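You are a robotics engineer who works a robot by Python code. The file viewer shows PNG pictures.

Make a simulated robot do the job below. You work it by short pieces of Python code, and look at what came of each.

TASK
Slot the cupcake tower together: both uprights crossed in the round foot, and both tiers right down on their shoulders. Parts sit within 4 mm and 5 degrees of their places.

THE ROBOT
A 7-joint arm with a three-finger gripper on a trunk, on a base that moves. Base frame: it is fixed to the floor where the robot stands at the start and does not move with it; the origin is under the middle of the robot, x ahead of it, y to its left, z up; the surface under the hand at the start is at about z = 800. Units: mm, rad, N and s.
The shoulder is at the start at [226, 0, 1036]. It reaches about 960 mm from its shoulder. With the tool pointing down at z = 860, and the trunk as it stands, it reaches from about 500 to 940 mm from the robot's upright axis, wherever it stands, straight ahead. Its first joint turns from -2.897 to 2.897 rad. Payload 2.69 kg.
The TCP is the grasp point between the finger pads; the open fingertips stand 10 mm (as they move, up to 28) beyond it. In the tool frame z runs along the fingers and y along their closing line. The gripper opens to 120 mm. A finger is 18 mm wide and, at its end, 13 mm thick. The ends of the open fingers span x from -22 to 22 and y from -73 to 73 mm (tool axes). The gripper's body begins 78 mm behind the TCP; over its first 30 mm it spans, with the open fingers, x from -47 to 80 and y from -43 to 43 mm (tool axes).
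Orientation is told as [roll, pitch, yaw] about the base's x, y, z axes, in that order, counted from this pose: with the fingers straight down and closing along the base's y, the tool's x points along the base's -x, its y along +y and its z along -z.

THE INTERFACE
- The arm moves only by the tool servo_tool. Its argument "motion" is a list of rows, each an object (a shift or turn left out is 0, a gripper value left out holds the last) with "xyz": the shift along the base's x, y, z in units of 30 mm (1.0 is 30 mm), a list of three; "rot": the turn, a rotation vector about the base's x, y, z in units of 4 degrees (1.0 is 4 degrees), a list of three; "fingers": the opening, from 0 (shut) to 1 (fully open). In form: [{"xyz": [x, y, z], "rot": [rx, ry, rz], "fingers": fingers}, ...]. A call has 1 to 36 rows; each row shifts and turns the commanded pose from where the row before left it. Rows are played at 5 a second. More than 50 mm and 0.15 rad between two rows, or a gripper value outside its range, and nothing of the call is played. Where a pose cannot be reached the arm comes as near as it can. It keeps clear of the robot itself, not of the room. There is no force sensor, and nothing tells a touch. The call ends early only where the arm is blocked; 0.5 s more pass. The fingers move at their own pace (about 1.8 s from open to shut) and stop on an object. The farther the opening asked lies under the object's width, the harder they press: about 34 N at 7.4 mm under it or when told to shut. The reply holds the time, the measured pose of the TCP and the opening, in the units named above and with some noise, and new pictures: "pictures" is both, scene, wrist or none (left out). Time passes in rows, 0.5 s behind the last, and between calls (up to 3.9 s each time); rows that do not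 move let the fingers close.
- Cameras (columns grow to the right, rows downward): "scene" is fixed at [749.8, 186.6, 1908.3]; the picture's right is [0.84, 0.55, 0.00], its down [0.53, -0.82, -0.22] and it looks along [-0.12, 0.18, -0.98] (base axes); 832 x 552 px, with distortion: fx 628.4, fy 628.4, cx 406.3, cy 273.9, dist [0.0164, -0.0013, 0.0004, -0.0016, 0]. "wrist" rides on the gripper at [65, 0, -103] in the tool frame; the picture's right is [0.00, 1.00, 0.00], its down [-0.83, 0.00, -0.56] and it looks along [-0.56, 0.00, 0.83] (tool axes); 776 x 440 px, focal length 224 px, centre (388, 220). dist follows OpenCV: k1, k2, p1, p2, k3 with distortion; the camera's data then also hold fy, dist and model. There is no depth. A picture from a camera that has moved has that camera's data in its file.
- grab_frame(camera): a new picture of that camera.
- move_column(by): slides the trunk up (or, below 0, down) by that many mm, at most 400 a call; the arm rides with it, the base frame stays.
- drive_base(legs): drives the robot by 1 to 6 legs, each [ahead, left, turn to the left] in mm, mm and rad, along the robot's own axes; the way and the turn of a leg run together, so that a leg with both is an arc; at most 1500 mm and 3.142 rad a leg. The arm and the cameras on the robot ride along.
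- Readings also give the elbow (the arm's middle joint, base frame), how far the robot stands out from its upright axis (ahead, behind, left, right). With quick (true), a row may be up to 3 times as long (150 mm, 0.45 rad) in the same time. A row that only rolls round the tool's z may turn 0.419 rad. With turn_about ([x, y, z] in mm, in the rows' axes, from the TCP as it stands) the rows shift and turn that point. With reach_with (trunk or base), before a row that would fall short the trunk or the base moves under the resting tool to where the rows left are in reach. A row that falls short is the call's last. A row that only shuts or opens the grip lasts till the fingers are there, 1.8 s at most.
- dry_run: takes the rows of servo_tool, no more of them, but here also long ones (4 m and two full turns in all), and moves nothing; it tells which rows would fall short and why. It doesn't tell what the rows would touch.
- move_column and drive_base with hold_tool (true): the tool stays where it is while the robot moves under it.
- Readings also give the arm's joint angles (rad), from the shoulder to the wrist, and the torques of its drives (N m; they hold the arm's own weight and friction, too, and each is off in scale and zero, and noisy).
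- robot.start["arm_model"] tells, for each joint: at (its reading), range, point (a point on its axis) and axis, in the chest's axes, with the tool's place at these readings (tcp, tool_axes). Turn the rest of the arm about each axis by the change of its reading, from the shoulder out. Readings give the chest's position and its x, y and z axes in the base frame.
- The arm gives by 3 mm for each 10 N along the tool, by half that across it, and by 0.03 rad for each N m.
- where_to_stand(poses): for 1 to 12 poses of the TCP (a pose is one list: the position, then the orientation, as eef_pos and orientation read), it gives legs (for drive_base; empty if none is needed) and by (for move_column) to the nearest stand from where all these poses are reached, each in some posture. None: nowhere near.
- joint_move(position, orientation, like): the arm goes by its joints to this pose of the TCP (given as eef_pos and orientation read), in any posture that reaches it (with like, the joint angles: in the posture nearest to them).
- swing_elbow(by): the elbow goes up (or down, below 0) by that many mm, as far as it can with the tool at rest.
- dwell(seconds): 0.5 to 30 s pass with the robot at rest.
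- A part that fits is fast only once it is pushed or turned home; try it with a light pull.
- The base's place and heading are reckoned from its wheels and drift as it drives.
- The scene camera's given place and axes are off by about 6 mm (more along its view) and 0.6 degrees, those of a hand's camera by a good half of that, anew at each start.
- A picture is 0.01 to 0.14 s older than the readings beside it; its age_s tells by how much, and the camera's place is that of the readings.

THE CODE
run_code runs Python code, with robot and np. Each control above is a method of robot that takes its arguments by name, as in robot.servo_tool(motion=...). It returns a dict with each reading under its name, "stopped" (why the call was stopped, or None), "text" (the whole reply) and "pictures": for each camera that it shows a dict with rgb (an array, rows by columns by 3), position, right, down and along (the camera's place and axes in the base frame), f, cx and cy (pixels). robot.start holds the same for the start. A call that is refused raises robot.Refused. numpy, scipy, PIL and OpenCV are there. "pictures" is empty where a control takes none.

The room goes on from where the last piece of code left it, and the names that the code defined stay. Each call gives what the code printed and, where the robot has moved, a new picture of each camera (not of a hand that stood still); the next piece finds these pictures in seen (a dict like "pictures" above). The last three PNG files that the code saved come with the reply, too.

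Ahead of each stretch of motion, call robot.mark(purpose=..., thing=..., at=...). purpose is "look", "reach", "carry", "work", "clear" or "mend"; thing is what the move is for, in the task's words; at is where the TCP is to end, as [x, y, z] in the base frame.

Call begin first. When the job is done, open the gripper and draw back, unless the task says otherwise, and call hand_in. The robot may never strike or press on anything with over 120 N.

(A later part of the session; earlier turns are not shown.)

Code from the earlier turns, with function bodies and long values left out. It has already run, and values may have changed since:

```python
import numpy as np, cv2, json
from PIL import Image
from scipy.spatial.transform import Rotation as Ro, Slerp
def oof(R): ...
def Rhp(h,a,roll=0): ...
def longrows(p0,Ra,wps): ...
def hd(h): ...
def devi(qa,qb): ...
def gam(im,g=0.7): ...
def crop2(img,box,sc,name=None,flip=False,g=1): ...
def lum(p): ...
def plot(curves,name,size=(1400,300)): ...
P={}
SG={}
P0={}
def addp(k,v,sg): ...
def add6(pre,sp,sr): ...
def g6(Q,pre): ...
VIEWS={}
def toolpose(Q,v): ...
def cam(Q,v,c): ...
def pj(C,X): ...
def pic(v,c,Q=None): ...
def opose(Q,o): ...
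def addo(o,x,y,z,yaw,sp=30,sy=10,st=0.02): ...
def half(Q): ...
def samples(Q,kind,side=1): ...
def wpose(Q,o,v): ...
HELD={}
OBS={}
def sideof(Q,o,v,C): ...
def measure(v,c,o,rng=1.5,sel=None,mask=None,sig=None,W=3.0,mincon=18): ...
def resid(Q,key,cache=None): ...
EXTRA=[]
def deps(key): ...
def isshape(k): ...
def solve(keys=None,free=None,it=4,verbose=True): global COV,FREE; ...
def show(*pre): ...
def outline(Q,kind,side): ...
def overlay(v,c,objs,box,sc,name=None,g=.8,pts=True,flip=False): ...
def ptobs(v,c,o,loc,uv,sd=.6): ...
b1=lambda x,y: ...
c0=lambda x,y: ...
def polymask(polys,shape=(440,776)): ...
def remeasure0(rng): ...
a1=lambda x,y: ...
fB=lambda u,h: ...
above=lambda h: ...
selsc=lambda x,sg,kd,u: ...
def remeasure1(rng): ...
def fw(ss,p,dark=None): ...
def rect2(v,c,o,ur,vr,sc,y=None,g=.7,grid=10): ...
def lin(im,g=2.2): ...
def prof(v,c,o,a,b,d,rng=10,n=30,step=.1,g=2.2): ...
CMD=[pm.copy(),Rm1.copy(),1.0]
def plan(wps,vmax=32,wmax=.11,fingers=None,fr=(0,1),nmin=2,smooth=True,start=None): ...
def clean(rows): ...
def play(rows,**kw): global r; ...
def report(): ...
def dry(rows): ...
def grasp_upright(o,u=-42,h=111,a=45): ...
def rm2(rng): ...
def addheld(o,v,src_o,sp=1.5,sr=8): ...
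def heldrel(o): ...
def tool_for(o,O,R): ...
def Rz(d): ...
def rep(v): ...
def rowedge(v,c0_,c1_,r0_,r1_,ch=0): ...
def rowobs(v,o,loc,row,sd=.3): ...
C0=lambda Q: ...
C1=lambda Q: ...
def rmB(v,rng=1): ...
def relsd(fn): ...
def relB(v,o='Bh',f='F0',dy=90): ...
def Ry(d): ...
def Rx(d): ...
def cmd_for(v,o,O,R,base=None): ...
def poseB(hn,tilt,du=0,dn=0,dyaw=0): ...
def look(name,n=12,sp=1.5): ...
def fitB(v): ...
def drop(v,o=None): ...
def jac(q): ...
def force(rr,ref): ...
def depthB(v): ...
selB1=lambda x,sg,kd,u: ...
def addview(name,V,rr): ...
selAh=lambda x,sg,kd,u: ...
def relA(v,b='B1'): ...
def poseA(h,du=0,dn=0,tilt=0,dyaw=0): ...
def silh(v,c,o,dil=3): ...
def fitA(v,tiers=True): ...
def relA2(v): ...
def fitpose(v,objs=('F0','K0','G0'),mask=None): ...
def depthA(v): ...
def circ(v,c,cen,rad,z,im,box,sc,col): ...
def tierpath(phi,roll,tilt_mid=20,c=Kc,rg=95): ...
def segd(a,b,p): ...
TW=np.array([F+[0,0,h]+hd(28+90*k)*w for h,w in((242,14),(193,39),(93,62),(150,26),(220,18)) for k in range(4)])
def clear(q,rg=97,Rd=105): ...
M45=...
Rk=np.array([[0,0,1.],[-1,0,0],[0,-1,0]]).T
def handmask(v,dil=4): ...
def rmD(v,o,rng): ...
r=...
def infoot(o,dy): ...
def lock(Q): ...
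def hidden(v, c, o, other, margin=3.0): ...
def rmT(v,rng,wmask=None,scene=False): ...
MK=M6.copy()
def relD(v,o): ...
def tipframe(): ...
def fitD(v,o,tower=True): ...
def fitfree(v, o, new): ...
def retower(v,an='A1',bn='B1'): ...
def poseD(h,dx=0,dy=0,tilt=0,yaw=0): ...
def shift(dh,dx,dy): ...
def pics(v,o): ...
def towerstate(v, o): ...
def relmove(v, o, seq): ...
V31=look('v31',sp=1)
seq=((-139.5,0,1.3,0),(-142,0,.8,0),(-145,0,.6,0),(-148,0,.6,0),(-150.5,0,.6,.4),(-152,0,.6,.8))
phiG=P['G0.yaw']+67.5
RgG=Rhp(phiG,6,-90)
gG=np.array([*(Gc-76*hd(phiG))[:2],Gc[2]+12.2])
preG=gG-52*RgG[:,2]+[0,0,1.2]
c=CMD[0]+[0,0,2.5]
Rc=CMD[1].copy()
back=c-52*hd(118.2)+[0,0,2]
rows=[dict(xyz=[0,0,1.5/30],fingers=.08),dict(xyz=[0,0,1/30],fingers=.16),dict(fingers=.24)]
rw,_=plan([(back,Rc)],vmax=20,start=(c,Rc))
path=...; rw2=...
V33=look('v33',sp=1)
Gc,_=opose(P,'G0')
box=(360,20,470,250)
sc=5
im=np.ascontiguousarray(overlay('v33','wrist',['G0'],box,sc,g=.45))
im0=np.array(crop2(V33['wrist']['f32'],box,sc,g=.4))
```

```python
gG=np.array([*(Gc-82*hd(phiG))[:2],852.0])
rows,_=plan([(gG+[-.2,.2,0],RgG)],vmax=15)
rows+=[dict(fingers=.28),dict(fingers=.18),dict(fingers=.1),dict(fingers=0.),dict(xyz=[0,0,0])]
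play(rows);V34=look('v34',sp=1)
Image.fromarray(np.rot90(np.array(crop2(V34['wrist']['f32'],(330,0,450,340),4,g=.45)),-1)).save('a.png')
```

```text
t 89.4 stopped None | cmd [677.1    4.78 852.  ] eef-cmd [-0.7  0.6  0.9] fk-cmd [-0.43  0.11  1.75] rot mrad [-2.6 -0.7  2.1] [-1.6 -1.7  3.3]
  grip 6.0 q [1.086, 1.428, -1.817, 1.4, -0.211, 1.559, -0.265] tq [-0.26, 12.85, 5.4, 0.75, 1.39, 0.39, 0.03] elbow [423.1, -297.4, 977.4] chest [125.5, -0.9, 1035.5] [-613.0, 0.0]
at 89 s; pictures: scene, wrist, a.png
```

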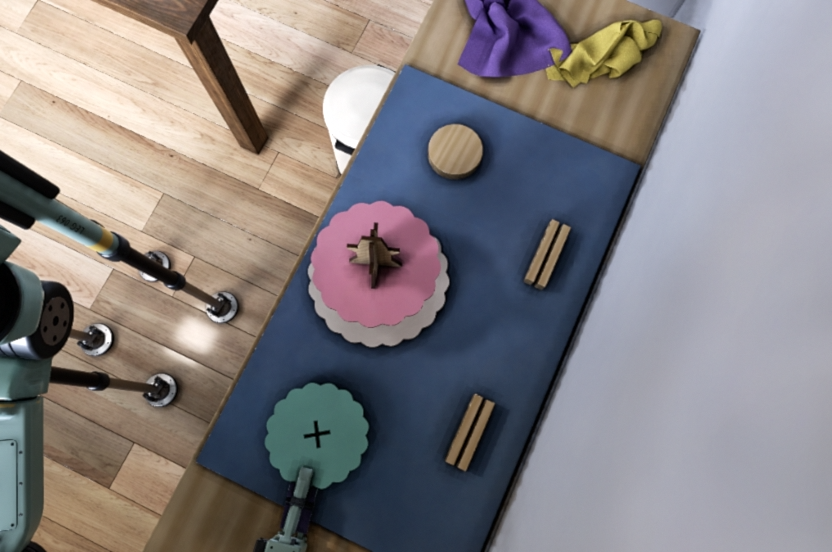

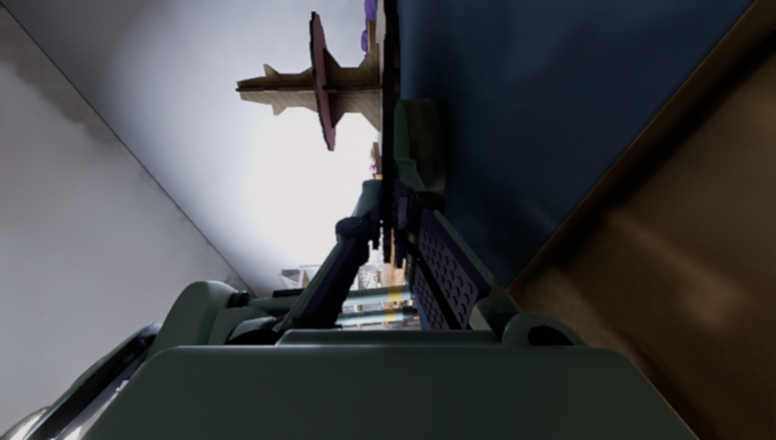

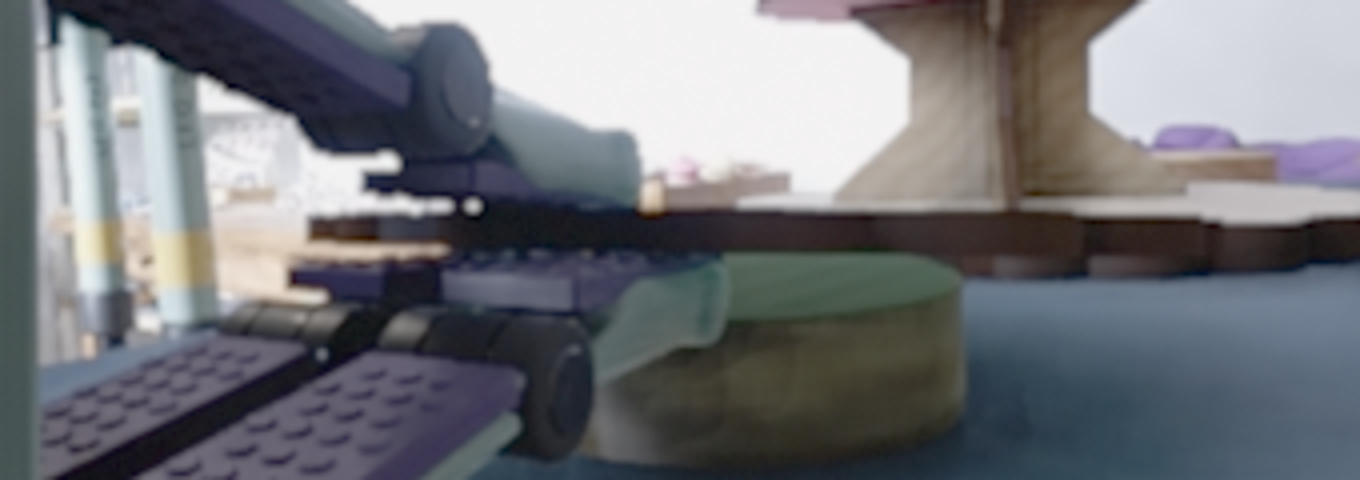

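```python
# keep the old tower observations under other names
for o in 'AB':
    for k in [k for k in P if k.startswith(o+'1.')]:
        n=o+'9.'+k[3:];P[n]=P[k];P0[n]=P0[k];SG[n]=SG[k]
    for k in [k for k in OBS if k[2]==o+'1']: OBS[(k[0],k[1],o+'9')]=OBS.pop(k)
infoot('B9',90);infoot('A9',0)
def lock9(Q):
    Q2=dict(Q)
    for k in Q:
        if k[:3] in('A9.','B9.'): Q2[k[0]+'1.'+k[3:]]=Q[k]
    return lock(Q2)
EXTRA.append((lock9,['A9.','B9.']))
HELD['Gh']=(np.array([0,-2.,82.]),Rk@Ry(1.2)@Rz(22.5));add6('Gh_',3,30)
def scT(v,rng):
    hA=hidden(v,'scene','A1','B1',2);hB=hidden(v,'scene','B1','A1',2)
    measure(v,'scene','A1',rng,W=2,sel=lambda x,sg,kd,u:(x[:,2]>122)&(np.abs(sg)<20)&~hA(x))
    measure(v,'scene','B1',rng,W=1.6,sel=lambda x,sg,kd,u:(x[:,2]>122)&np.isin(np.abs(sg),(11,12))&~hB(x))
    measure(v,'scene','K1',rng,sel=lambda x,sg,kd,u:kd==0,W=2.2)
def wrT(v,rng,mask):
    hA=hidden(v,'wrist','A1','B1',2);mk=silh(v,'wrist','K1',3);top=lambda x:(x[:,2]>125)
    for_=lambda x,u:top(x)|~mk[np.clip(u[:,1].astype(int),0,439),np.clip(u[:,0].astype(int),0,775)]
    measure(v,'wrist','A1',rng,mask=mask,mincon=14,W=2.2,sel=lambda x,sg,kd,u:(x[:,2]>22)&(np.abs(sg)<20)&~hA(x)&for_(x,u))
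    measure(v,'wrist','B1',rng,mask=mask,mincon=12,W=2.2,sel=lambda x,sg,kd,u:(x[:,2]>22)&(sg<0)&(sg>-20)&for_(x,u),edgeon=True)
for rng in(4,2,1.2,1):
    measure('v34','scene','Gh',rng,sel=lambda x,sg,kd,u:kd==0,mask=handmask('v34'),W=2.2)
    if rng<3: scT('v33',rng)
    solve(verbose=False,it=2,free=['Gh_'] if rng>3 else None)
rep('v33');rep('v34');show('Gh_','A1.','B1.','K1.');t_,R_=heldrel('Gh');print(t_,np.degrees(Ro.from_matrix(Rk.T@R_).as_rotvec()))
TIP,RT=tipframe();print(RT.T@(TIP-opose(P,'F0')[0]))
hov,Rh=tool_for('Gh',*poseD(14,1.5,1.5,12));print(hov,np.degrees(oof(Rh)))
c=CMD[0].copy();Rc=CMD[1].copy();sl=Slerp([0,1],Ro.from_matrix([Rc,Rh]));Ri=lambda t:sl(t).as_matrix()
rows,path=plan([(c+[0,0,45],Rc),(np.array([655,60,1020]),Ri(.3)),(np.array([620,165,1108]),Ri(.7)),(hov+[4,-18,16],Ri(1)),(hov,Rh)],vmax=28)
for p_,R_2 in path:
    cc=p_+82*R_2[:,2];th=np.linspace(0,6.28,40);D=np.vstack([cc+rr*(np.cos(th)[:,None]*R_2[:,0]+np.sin(th)[:,None]*R_2[:,2]) for rr in(85,70,55,40,25,10)])
    print(p_.round(),round(np.linalg.norm(D[:,None]-TW[None],axis=2).min()))
rows.append(dict(xyz=[0,0,0]));dry(rows)
overlay('v34','scene',['Gh'],(255,372,385,502),7,'a.png',g=.7);
```

```text
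('v33', 'wrist', 'G0') 70 0.1
('v33', 'scene', 'K1') 79 0.06
('v33', 'scene', 'A1') 62 0.15
('v33', 'scene', 'B1') 15 0.03
('v34', 'scene', 'Gh') 68 0.04
Gh_ t0=0.34(1.02) r0=1.04(6.02) t1=-0.59(0.99) r1=-4.75(5.11) t2=-1.42(1.11) r2=-3.25(1.81)
A1. x=580.17(0.32) y=360.29(0.39) z=815.01(0.79) yaw=28.34(0.09) a=-0.06(0.05) b=0.02(0.03)
B1. x=580.24(0.35) y=360.58(0.46) z=814.97(0.80) yaw=118.02(0.10) a=0.16(0.04) b=0.00(0.05)
K1. x=580.13(0.29) y=360.76(0.37) z=926.45(0.59) yaw=28.47(0.07) a=-0.26(0.16) b=-0.00(0.16)
[ 0.41 -0.57 82.51] [ 0.35  0.93 22.31]
[  0.08  -0.39 244.07]
[ 584.4   280.2  1096.89] [ -84.25   15.78 -173.21]
[677.   5. 859.] 163
[677.   5. 876.] 156
[677.   5. 902.] 148
[675.  10. 928.] 139
[671.  19. 954.] 130
[666.  32. 978.] 122
[ 660.   47. 1001.] 119
[ 654.   62. 1022.] 106
[ 649.   78. 1043.] 88
[ 642.   96. 1065.] 75
[ 636.  117. 1084.] 68
[ 629.  139. 1099.] 50
[ 621.  161. 1108.] 33
[ 613.  186. 1110.] 25
[ 604.  212. 1111.] 25
[ 595.  239. 1113.] 30
[ 588.  263. 1113.] 32
[ 585.  276. 1102.] 25
[ 584.  280. 1097.] 20
20 every row is in reach
at 89 s; pictures: scene, wrist, a.png
```

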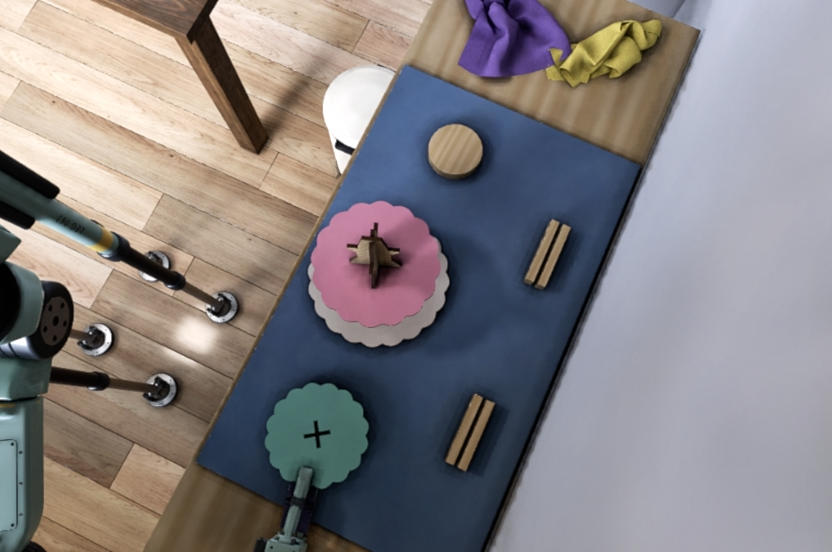

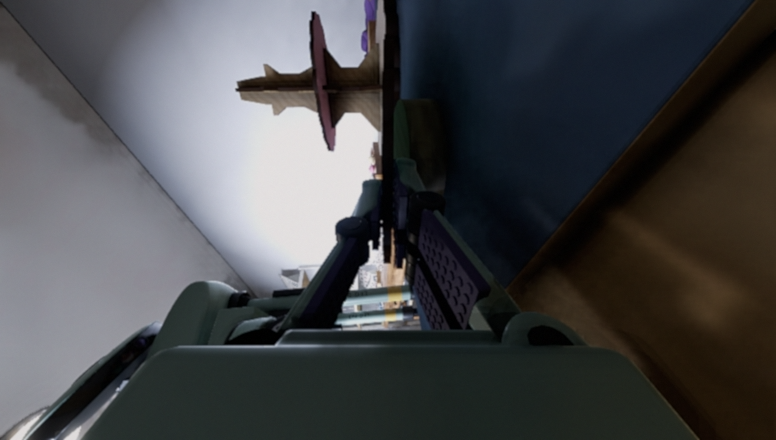

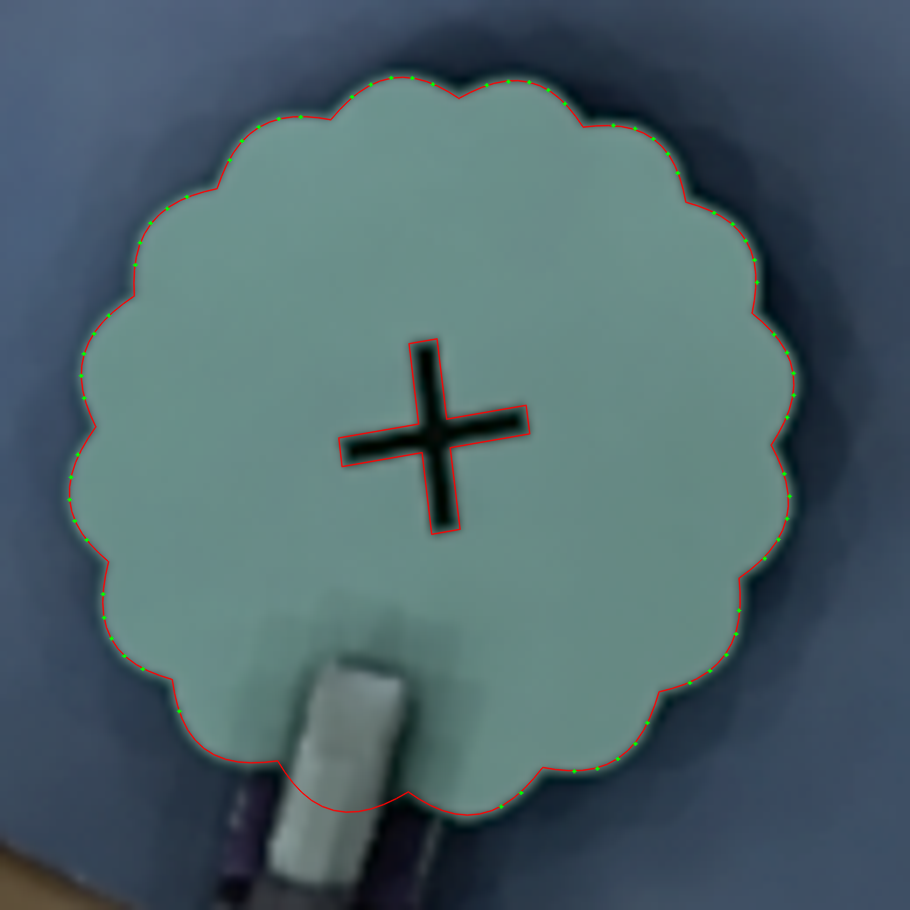

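```python
EXTRA.append((lambda Q:np.array([Q['A1.z']-Q['A9.z'],Q['B1.z']-Q['B9.z']])/.1,['A1.z','B1.z','A9.z','B9.z']))
solve(verbose=False,it=2);TIP,RT=tipframe();print(RT.T@(TIP-opose(P,'F0')[0]))
hov,Rh=tool_for('Gh',*poseD(14,1.5,1.5,12))
rows,path=plan([(c+[0,0,45],Rc),(np.array([655,60,1025]),Ri(.3)),(np.array([620,165,1116]),Ri(.7)),(hov+[4,-18,20],Ri(1)),(hov,Rh)],vmax=28)
rows.append(dict(xyz=[0,0,0]))
robot.mark(purpose='carry',thing='green tier',at=list(map(float,tool_for('Gh',*poseD(-48.8))[0])))
play(rows);V35=look('v35',sp=1)
drop('v34')
def wrF(v,rng):
    m=MK|silh(v,'wrist','A1',5)|silh(v,'wrist','B1',5)
    measure(v,'wrist','F0',rng,mask=m|silh(v,'wrist','K1',4),mincon=14,sel=lambda x,sg,kd,u:kd==0)
    measure(v,'wrist','K1',rng,mask=m,mincon=14,sel=lambda x,sg,kd,u:kd==0)
def fitG(v,o):
    for rng in(3,1.5,1,1):
        wrF(v,rng);wrT(v,rng,MK);rmD(v,o,rng);solve(verbose=False,it=2,free=[v+'_',o+'_'] if rng==3 else None)
    rep(v);x=relD(v,o);print('true-cmd',toolpose(P,v)[0]-CMD[0]);return x
fitG('v35','Gh');show('Gh_','A1.','B1.','K1.')
Image.fromarray(np.rot90(overlay('v35','wrist',['A1','B1','K1','F0'],(360,0,776,330),3.2,g=.6),-1)).save('a.png')
overlay('v35','scene',['A1','B1','Gh'],(340,205,410,275),12,'b.png',g=.7);
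```

```text
[  0.59  -0.24 242.25]
t 93.6 stopped None | cmd [ 584.03  280.58 1095.08] eef-cmd [-0.5  0.9  1. ] fk-cmd [-1.39  0.42 -0.63] rot mrad [-3.1  1.6  3.6] [-1.6  1.2  1.8]
  grip 6.0 q [0.997, 1.756, -1.428, 2.197, -0.002, 0.463, -0.061] tq [0.33, 8.19, 5.69, -2.67, 0.59, -0.22, -0.01] elbow [447.2, -278.9, 1109.3] chest [126.2, 0.1, 1037.7] [-613.0, 0.0]
('v35', 'wrist', 'F0') 25 0.05
('v35', 'wrist', 'K1') 54 0.09
('v35', 'wrist', 'A1') 47 0.14
('v35', 'wrist', 'B1') 24 0.16
('v35', 'scene', 'Gh') 65 0.05
('v35', 'wrist', 'Gh') 11 0.05
tip [  0.56  -0.18 242.34] | underside centre - tip [ 3.49  2.7  14.47] rot [-12.26  11.85   0.23] | sd [0.09 0.08 0.23 0.07 0.06 0.1  0.04 0.04 0.05]
true-cmd [-1.73  0.57 -0.61]
Gh_ t0=0.59(0.40) r0=-5.16(0.69) t1=-1.10(0.29) r1=-7.93(0.85) t2=-0.02(0.32) r2=-3.41(0.96)
A1. x=580.20(0.29) y=360.61(0.38) z=813.47(0.41) yaw=28.22(0.08) a=-0.11(0.04) b=-0.05(0.03)
B1. x=580.35(0.30) y=361.10(0.42) z=813.29(0.42) yaw=118.04(0.08) a=0.05(0.03) b=0.02(0.05)
K1. x=580.06(0.27) y=360.91(0.36) z=925.52(0.37) yaw=28.45(0.04) a=0.06(0.04) b=-0.01(0.03)
at 94 s; pictures: scene, wrist, a.png, b.png
```

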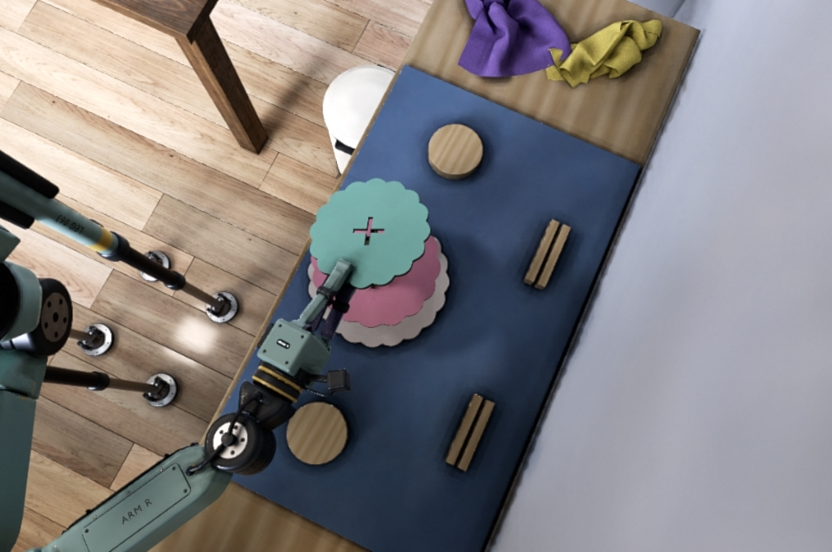

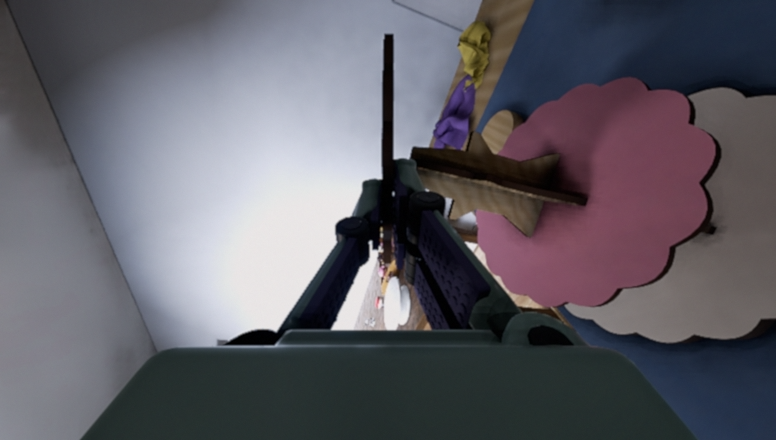

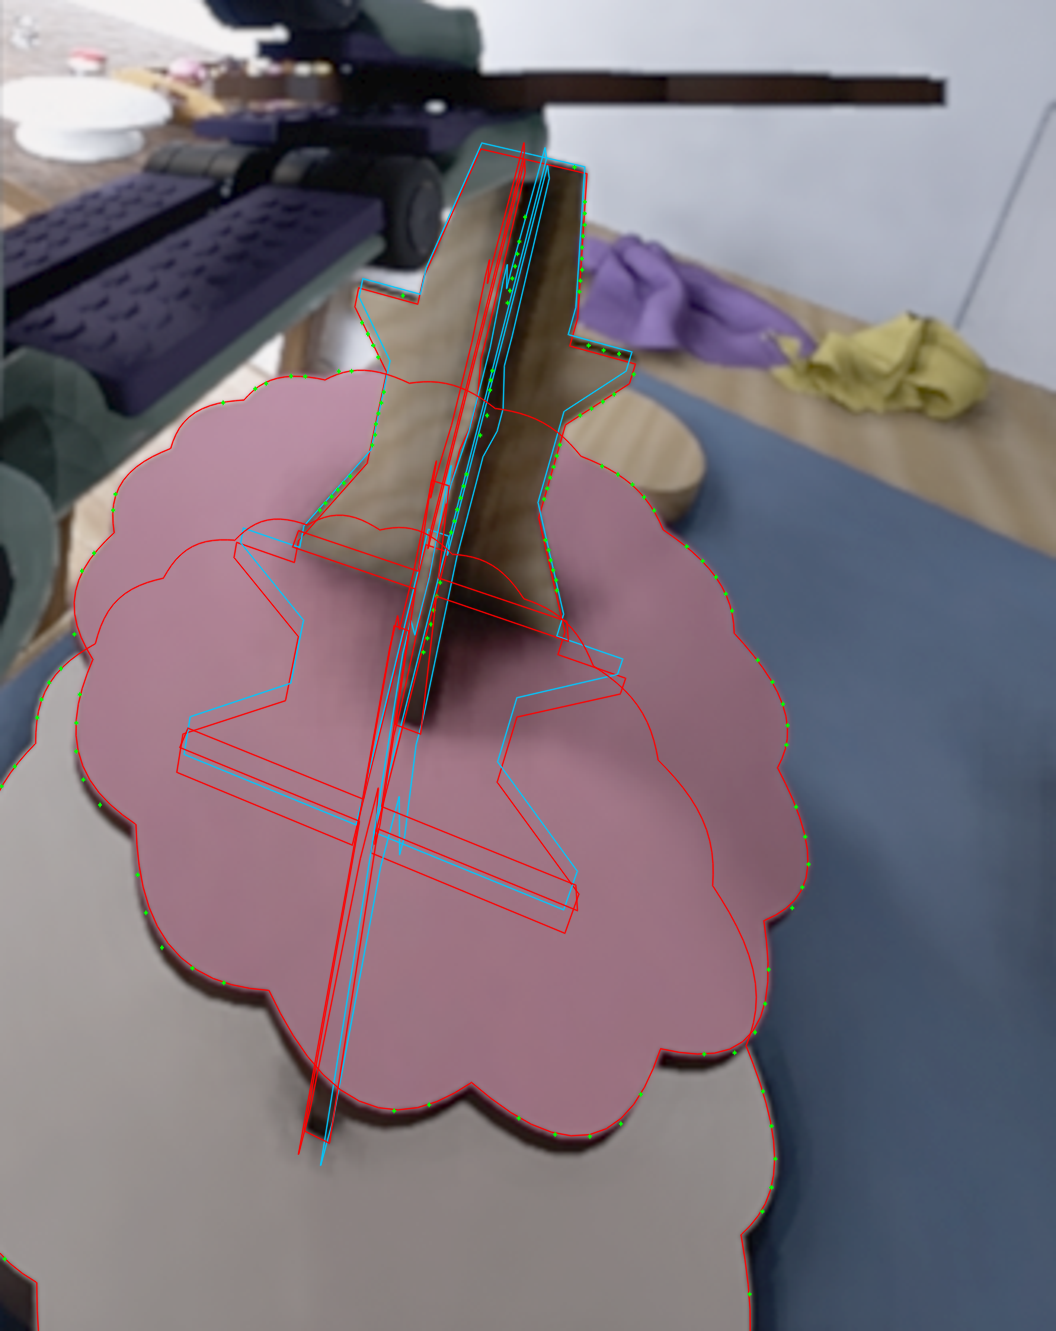

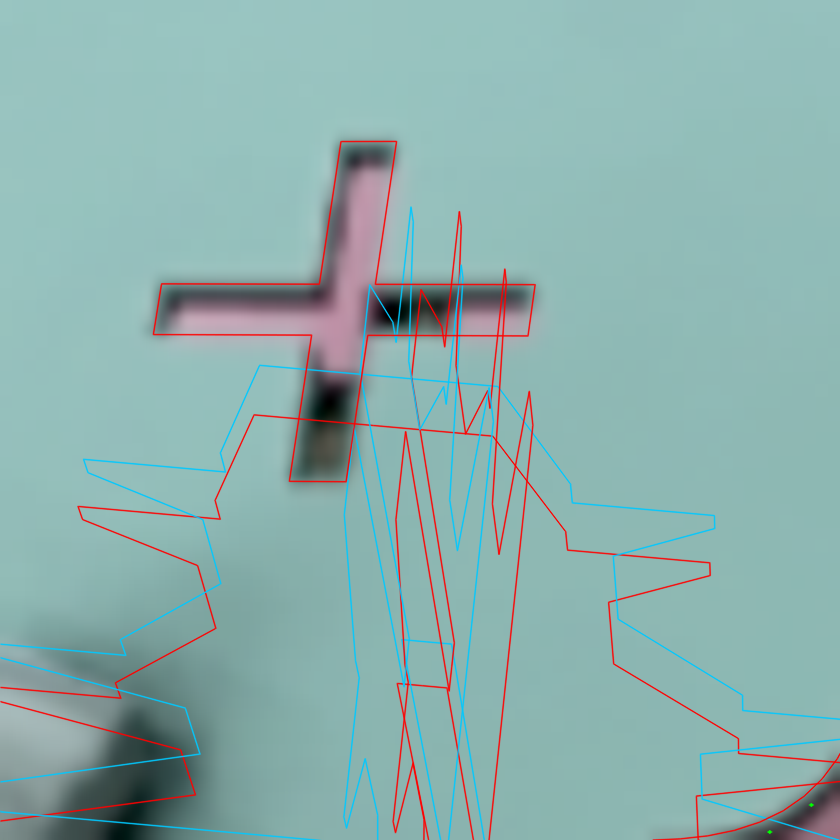

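```python
TIP,RT=tipframe()
robot.mark(purpose='work',thing='green tier, onto the tower',at=list(map(float,tool_for('Gh',*poseD(-48.8))[0])))
rows=longrows(CMD[0],CMD[1],[(CMD[0]+shift(*a),CMD[1]) for a in((-2.5,-.15,-.05),(-6,-.35,-.1),(-8.7,-.5,-.2),(-10.2,-.6,-.25),(-10.9,-.7,-.3))]);play(rows);V36=look('v36',sp=1)
def fitfreeG(v,o,new):
    for rng in(3,1.5,1):
        wrF(v,rng);solve(verbose=False,it=2,free=[v+'_'],keys=[k for k in OBS if k[0]==v])
    HELD[new]=heldrel(o);add6(new+'_',.3,30)
    for rng in(3,1.5,1):
        rmD(v,new,rng);solve(verbose=False,it=2,free=[v+'_',new+'_'],keys=[k for k in OBS if k[0]==v])
    show(new+'_');x=relD(v,new);print('true-cmd',toolpose(P,v)[0]-CMD[0])
    sv={k:P[k] for k in P if k[:3] in('A1.','B1.')};ex=list(EXTRA);EXTRA[:]=[e for e in EXTRA if e[0] is not lock];sg={k:SG[k] for k in('A1.a','B1.a')}
    for k in sg: SG[k]=2
    for rng in(3,1.5,1):
        wrT(v,rng,MK);solve(verbose=False,it=2,free=['A1.','B1.'],keys=[(v,'wrist','A1'),(v,'wrist','B1')])
    rep(v);print('with the tower refitted:');relD(v,new)
    P.update(sv);EXTRA[:]=ex;SG.update(sg);drop(v);pics(v,new);return x
fitfreeG('v36','Gh','Gh36');
```

```text
t 94.8 stopped None | cmd [ 584.62  280.1  1084.18] eef-cmd [-1.  -0.8  0. ] fk-cmd [-1.76 -0.29 -0.15] rot mrad [-1.8  2.5  4.4] [-1.3 -0.8  2.8]
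  grip 6.0 q [0.998, 1.737, -1.449, 2.203, -0.014, 0.461, -0.077] tq [-0.01, 8.13, 5.79, -1.7, 0.54, -0.17, 0.0] elbow [446.1, -277.8, 1100.6] chest [126.3, 0.1, 1037.7] [-613.0, 0.0]
Gh36_ t0=-0.22(0.06) r0=0.50(0.56) t1=0.03(0.06) r1=-0.39(0.59) t2=0.04(0.05) r2=1.20(0.87)
tip [  0.56  -0.18 242.34] | underside centre - tip [1.71 3.17 3.65] rot [-12.23  11.83   0.3 ] | sd [0.   0.   0.   0.04 0.03 0.06 0.03 0.03 0.05]
true-cmd [-1.95 -0.54 -0.61]
('v36', 'wrist', 'F0') 27 0.07
('v36', 'wrist', 'K1') 54 0.11
('v36', 'scene', 'Gh36') 65 0.06
('v36', 'wrist', 'Gh36') 10 0.04
('v36', 'wrist', 'A1') 43 0.16
('v36', 'wrist', 'B1') 23 0.15
with the tower refitted:
tip [  0.54   0.05 242.35] | underside centre - tip [1.73 2.95 3.65] rot [-12.23  11.83   0.3 ] | sd [0.2  0.11 0.06 0.2  0.11 0.06 0.   0.   0.  ]
at 95 s; pictures: scene, wrist, a.png
```

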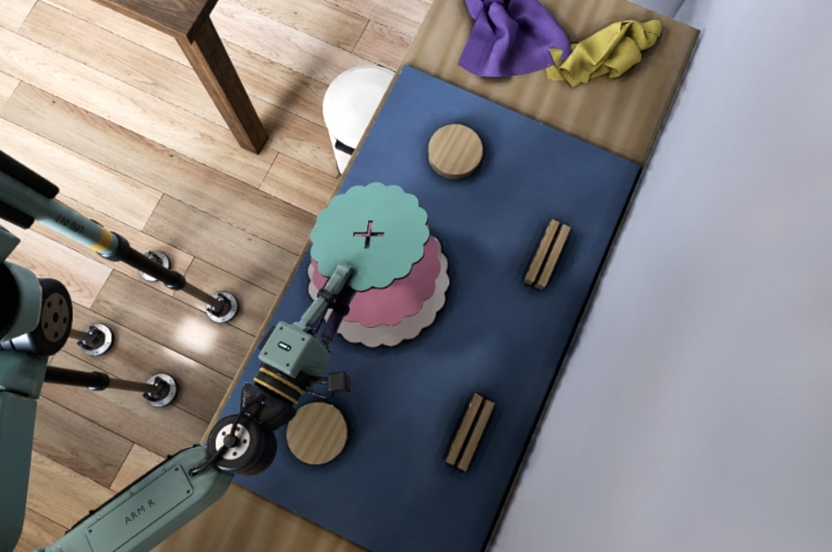

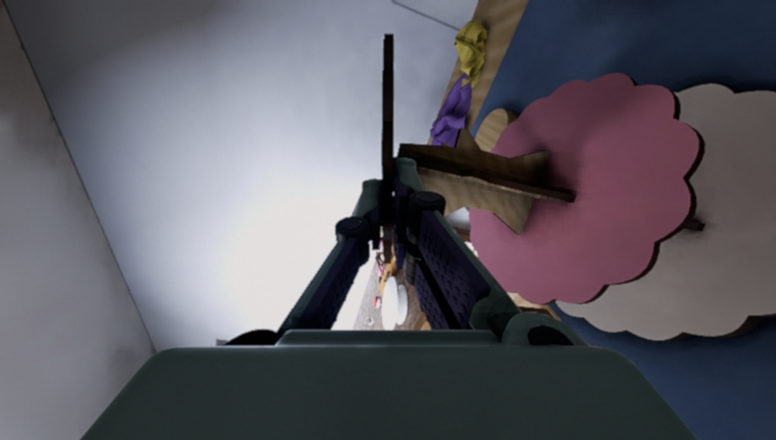

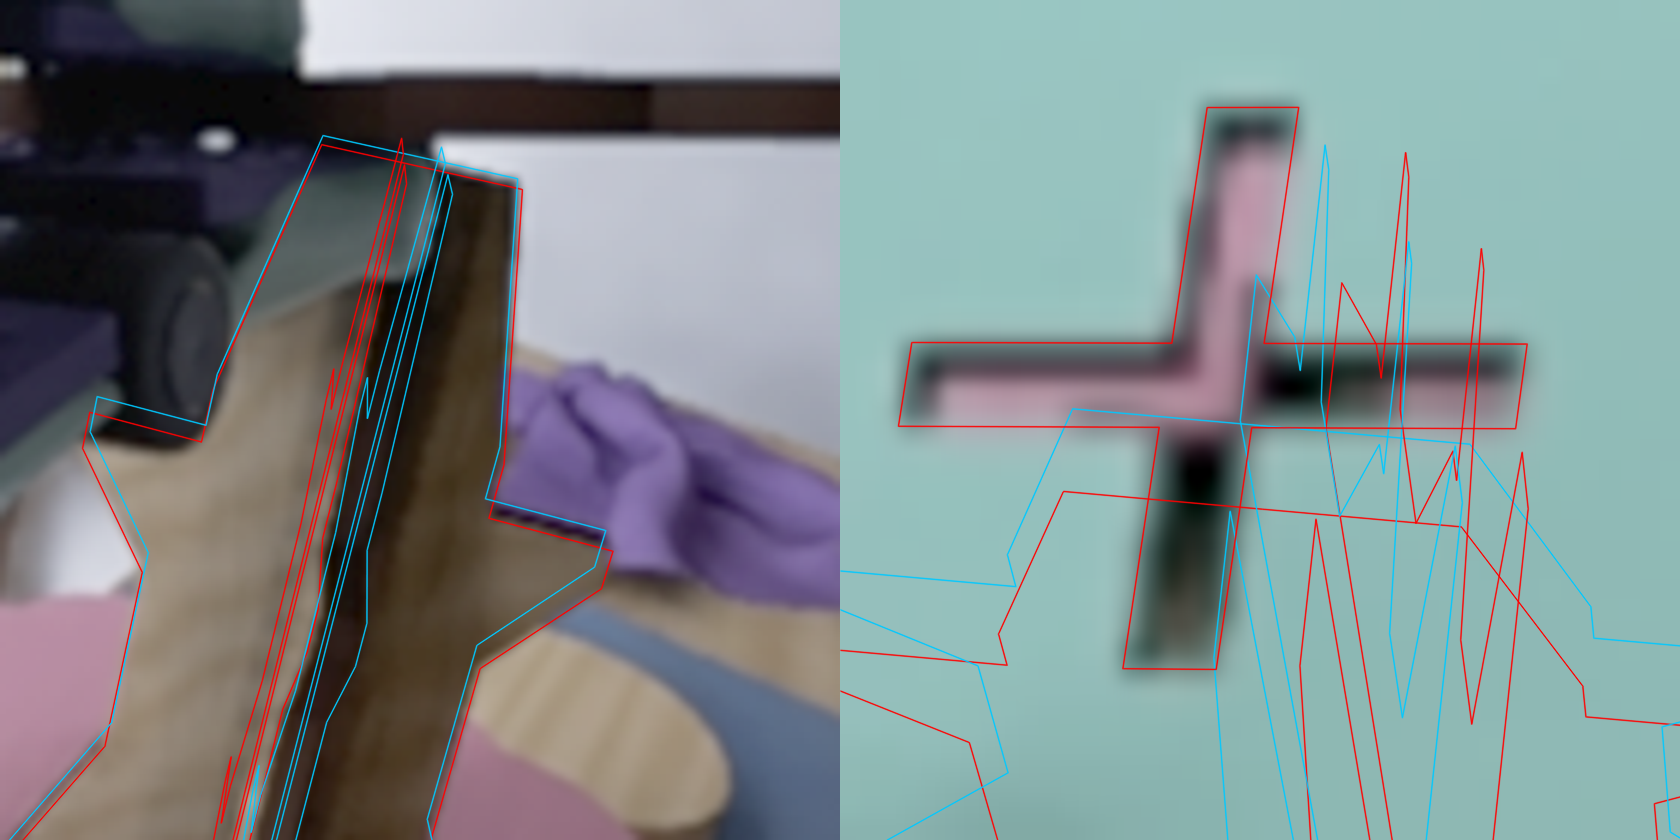

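```python
from PIL import Image
a=robot.grab_frame(camera='wrist')['pictures']['wrist']['rgb'];Image.fromarray(a).resize((1552,880),Image.LANCZOS).save('w.png')
b=robot.grab_frame(camera='scene')['pictures']['scene']['rgb'];Image.fromarray(b).resize((1664,1104),Image.LANCZOS).save('s.png')
pics('v36','Gh36')
```

```text
at 95 s; pictures: w.png, s.png, a.png
```

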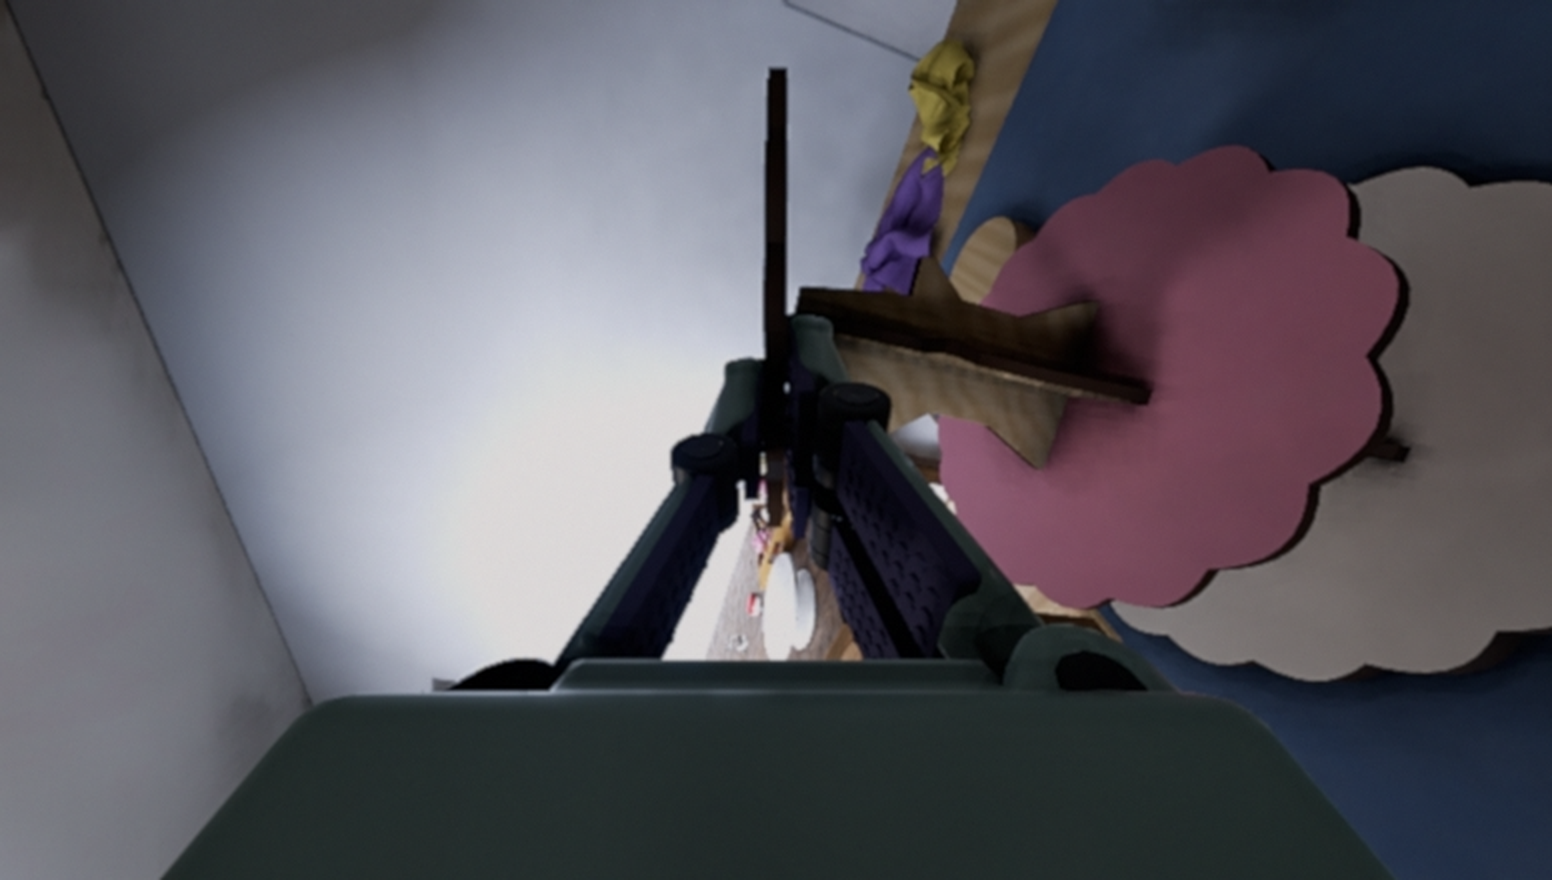

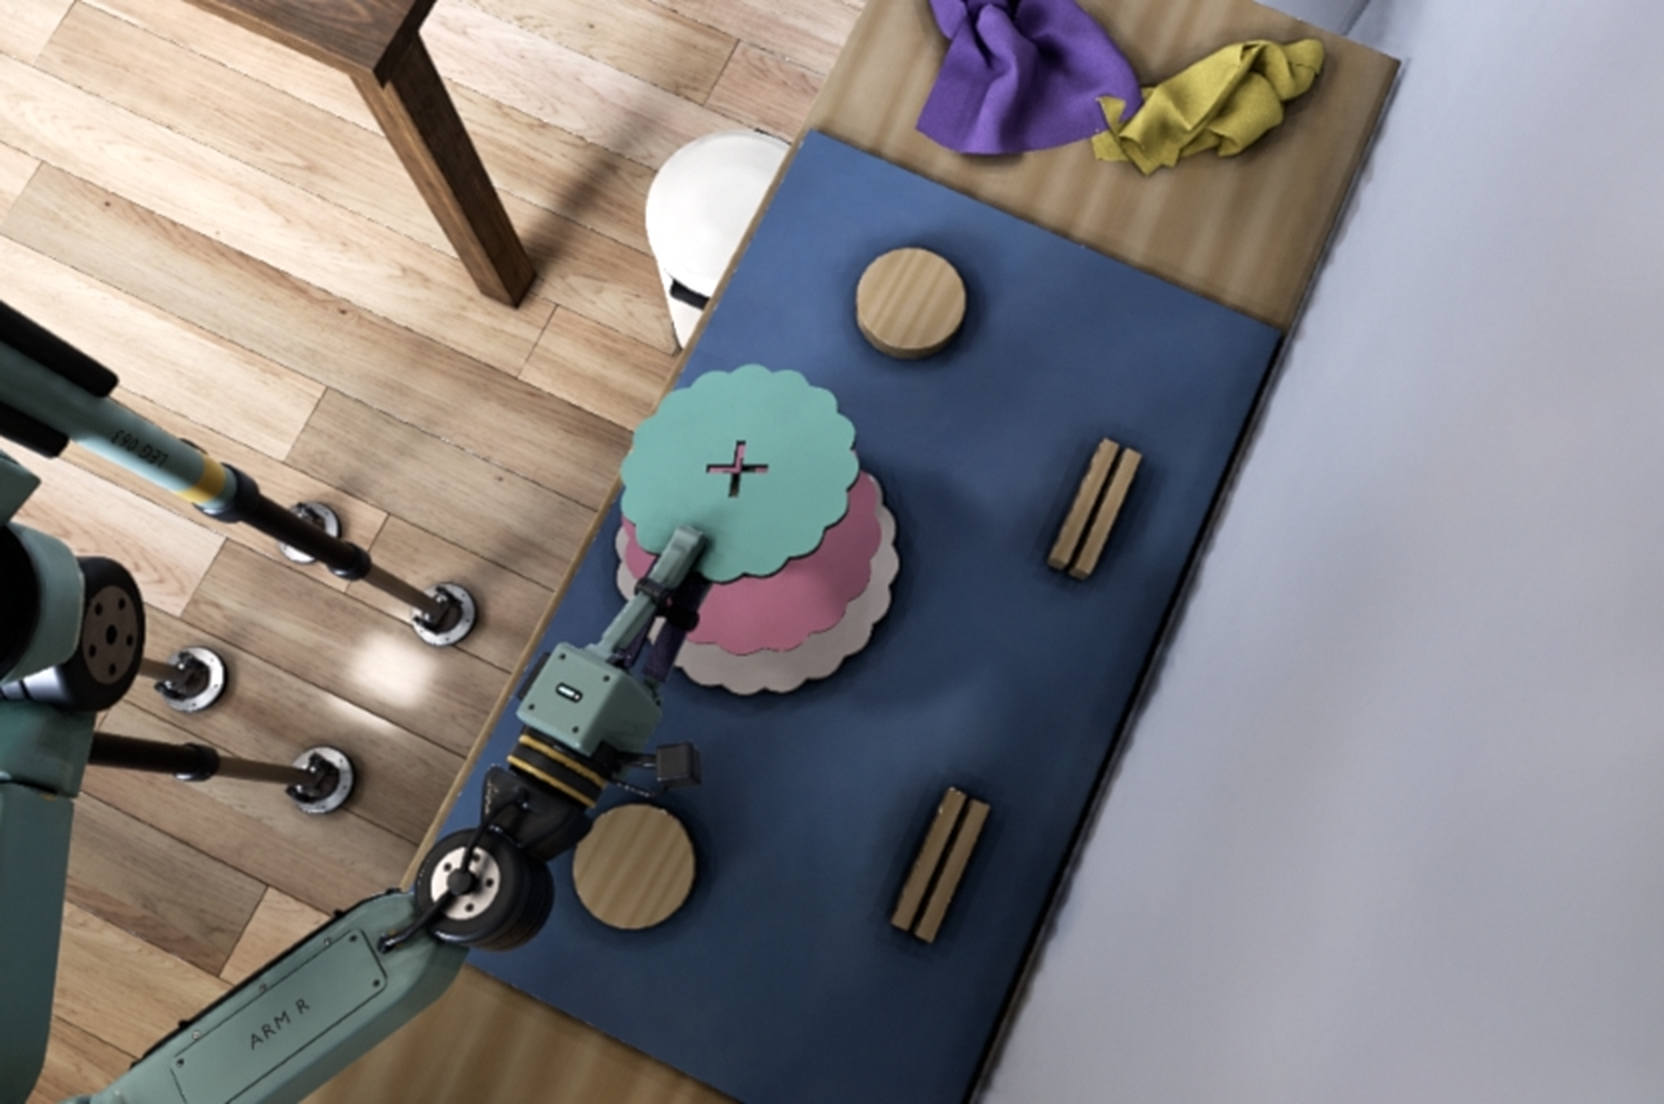

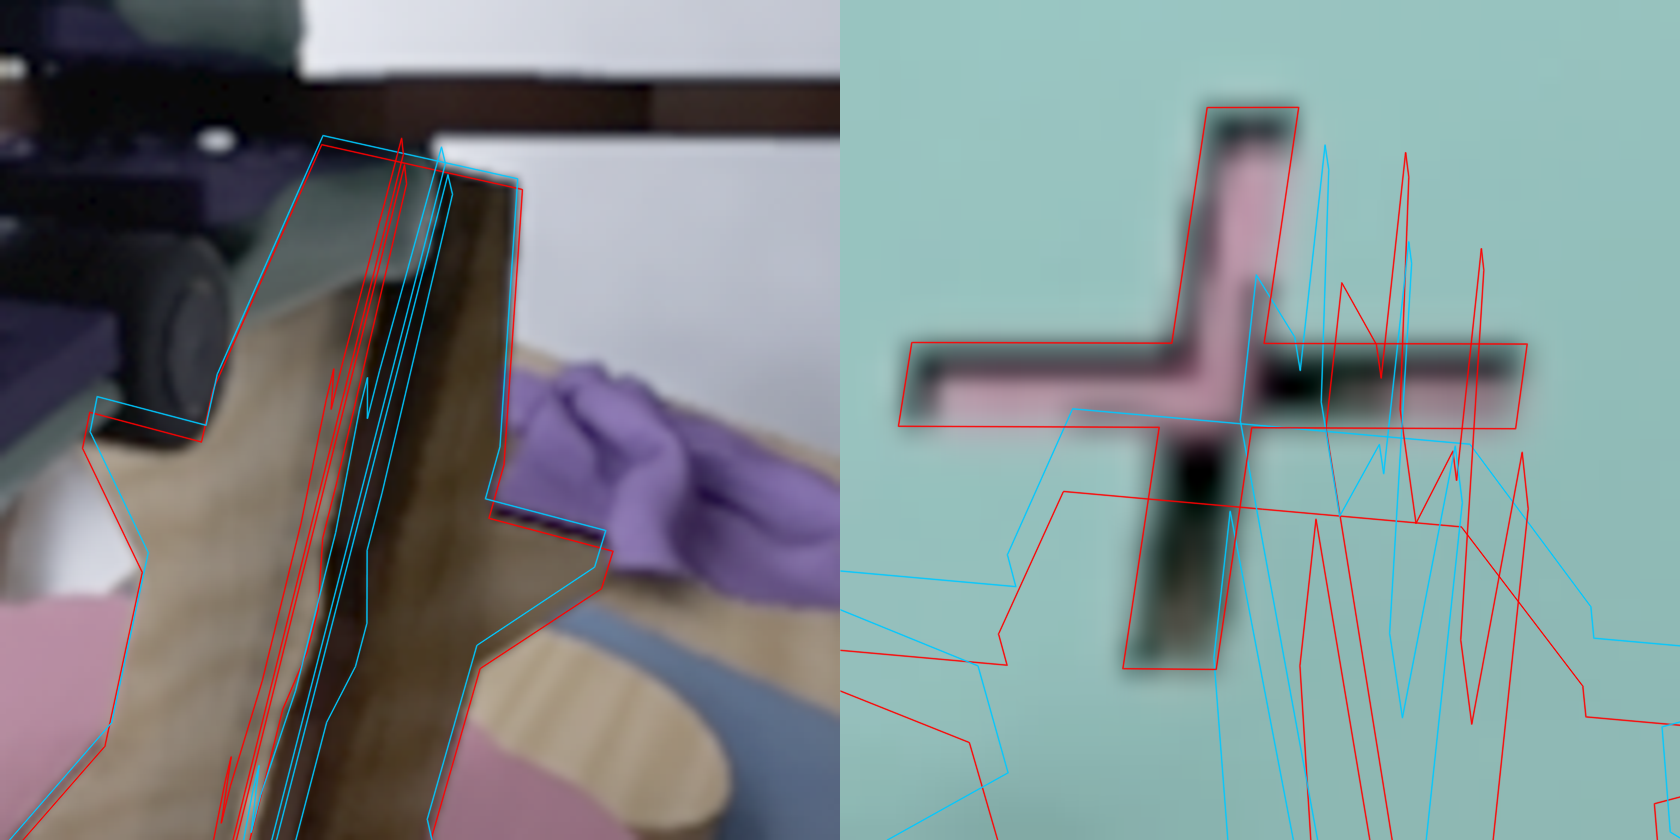

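```python
rows=relmove('v36','Gh36',((-.6,-.7,-.8,None),(-.7,-1.5,-1.7,None),(-.7,-2.3,-2.5,None)))
print([np.round(np.array(x['xyz'])*30,2) for x in rows])
robot.mark(purpose='work',thing='green tier',at=[float(x) for x in cmd_for('v36','Gh36',*poseD(-48.8))[0]])
play(rows)
look('v37',sp=1);x=fitfreeG('v37','Gh36','Gh37')
```

```text
[array([ 1.04, -0.24, -0.6 ]), array([ 1.17, -0.28, -0.1 ]), array([ 1.08, -0.33,  0.  ])]
t 95.7 stopped None | cmd [ 587.91  279.25 1083.48] eef-cmd [-1.8 -0.9  1. ] fk-cmd [-1.28 -0.92 -0.29] rot mrad [-4.3  0.2  4.1] [-3.5  1.   2.2]
  grip 6.0 q [0.997, 1.737, -1.452, 2.192, -0.017, 0.471, -0.079] tq [-0.09, 7.42, 5.95, -2.01, 0.75, -0.23, -0.01] elbow [448.4, -279.7, 1102.0] chest [126.2, 0.1, 1037.7] [-613.0, 0.0]
Gh37_ t0=-0.44(0.06) r0=0.62(0.59) t1=-0.04(0.06) r1=-1.17(0.61) t2=0.10(0.05) r2=-0.02(0.86)
tip [  0.56  -0.18 242.34] | underside centre - tip [-1.28  0.88  3.35] rot [-12.19  11.91   0.38] | sd [0.   0.   0.   0.04 0.03 0.06 0.04 0.03 0.05]
true-cmd [-1.95 -0.86 -0.21]
('v37', 'wrist', 'F0') 28 0.06
('v37', 'wrist', 'K1') 51 0.1
('v37', 'scene', 'Gh37') 64 0.05
('v37', 'wrist', 'Gh37') 10 0.05
('v37', 'wrist', 'A1') 43 0.15
('v37', 'wrist', 'B1') 24 0.1
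with the tower refitted:
tip [  0.36  -0.03 242.33] | underside centre - tip [-1.07  0.73  3.36] rot [-12.19  11.91   0.38] | sd [0.2  0.1  0.06 0.2  0.1  0.06 0.   0.   0.  ]
at 96 s; pictures: scene, wrist, a.png
```

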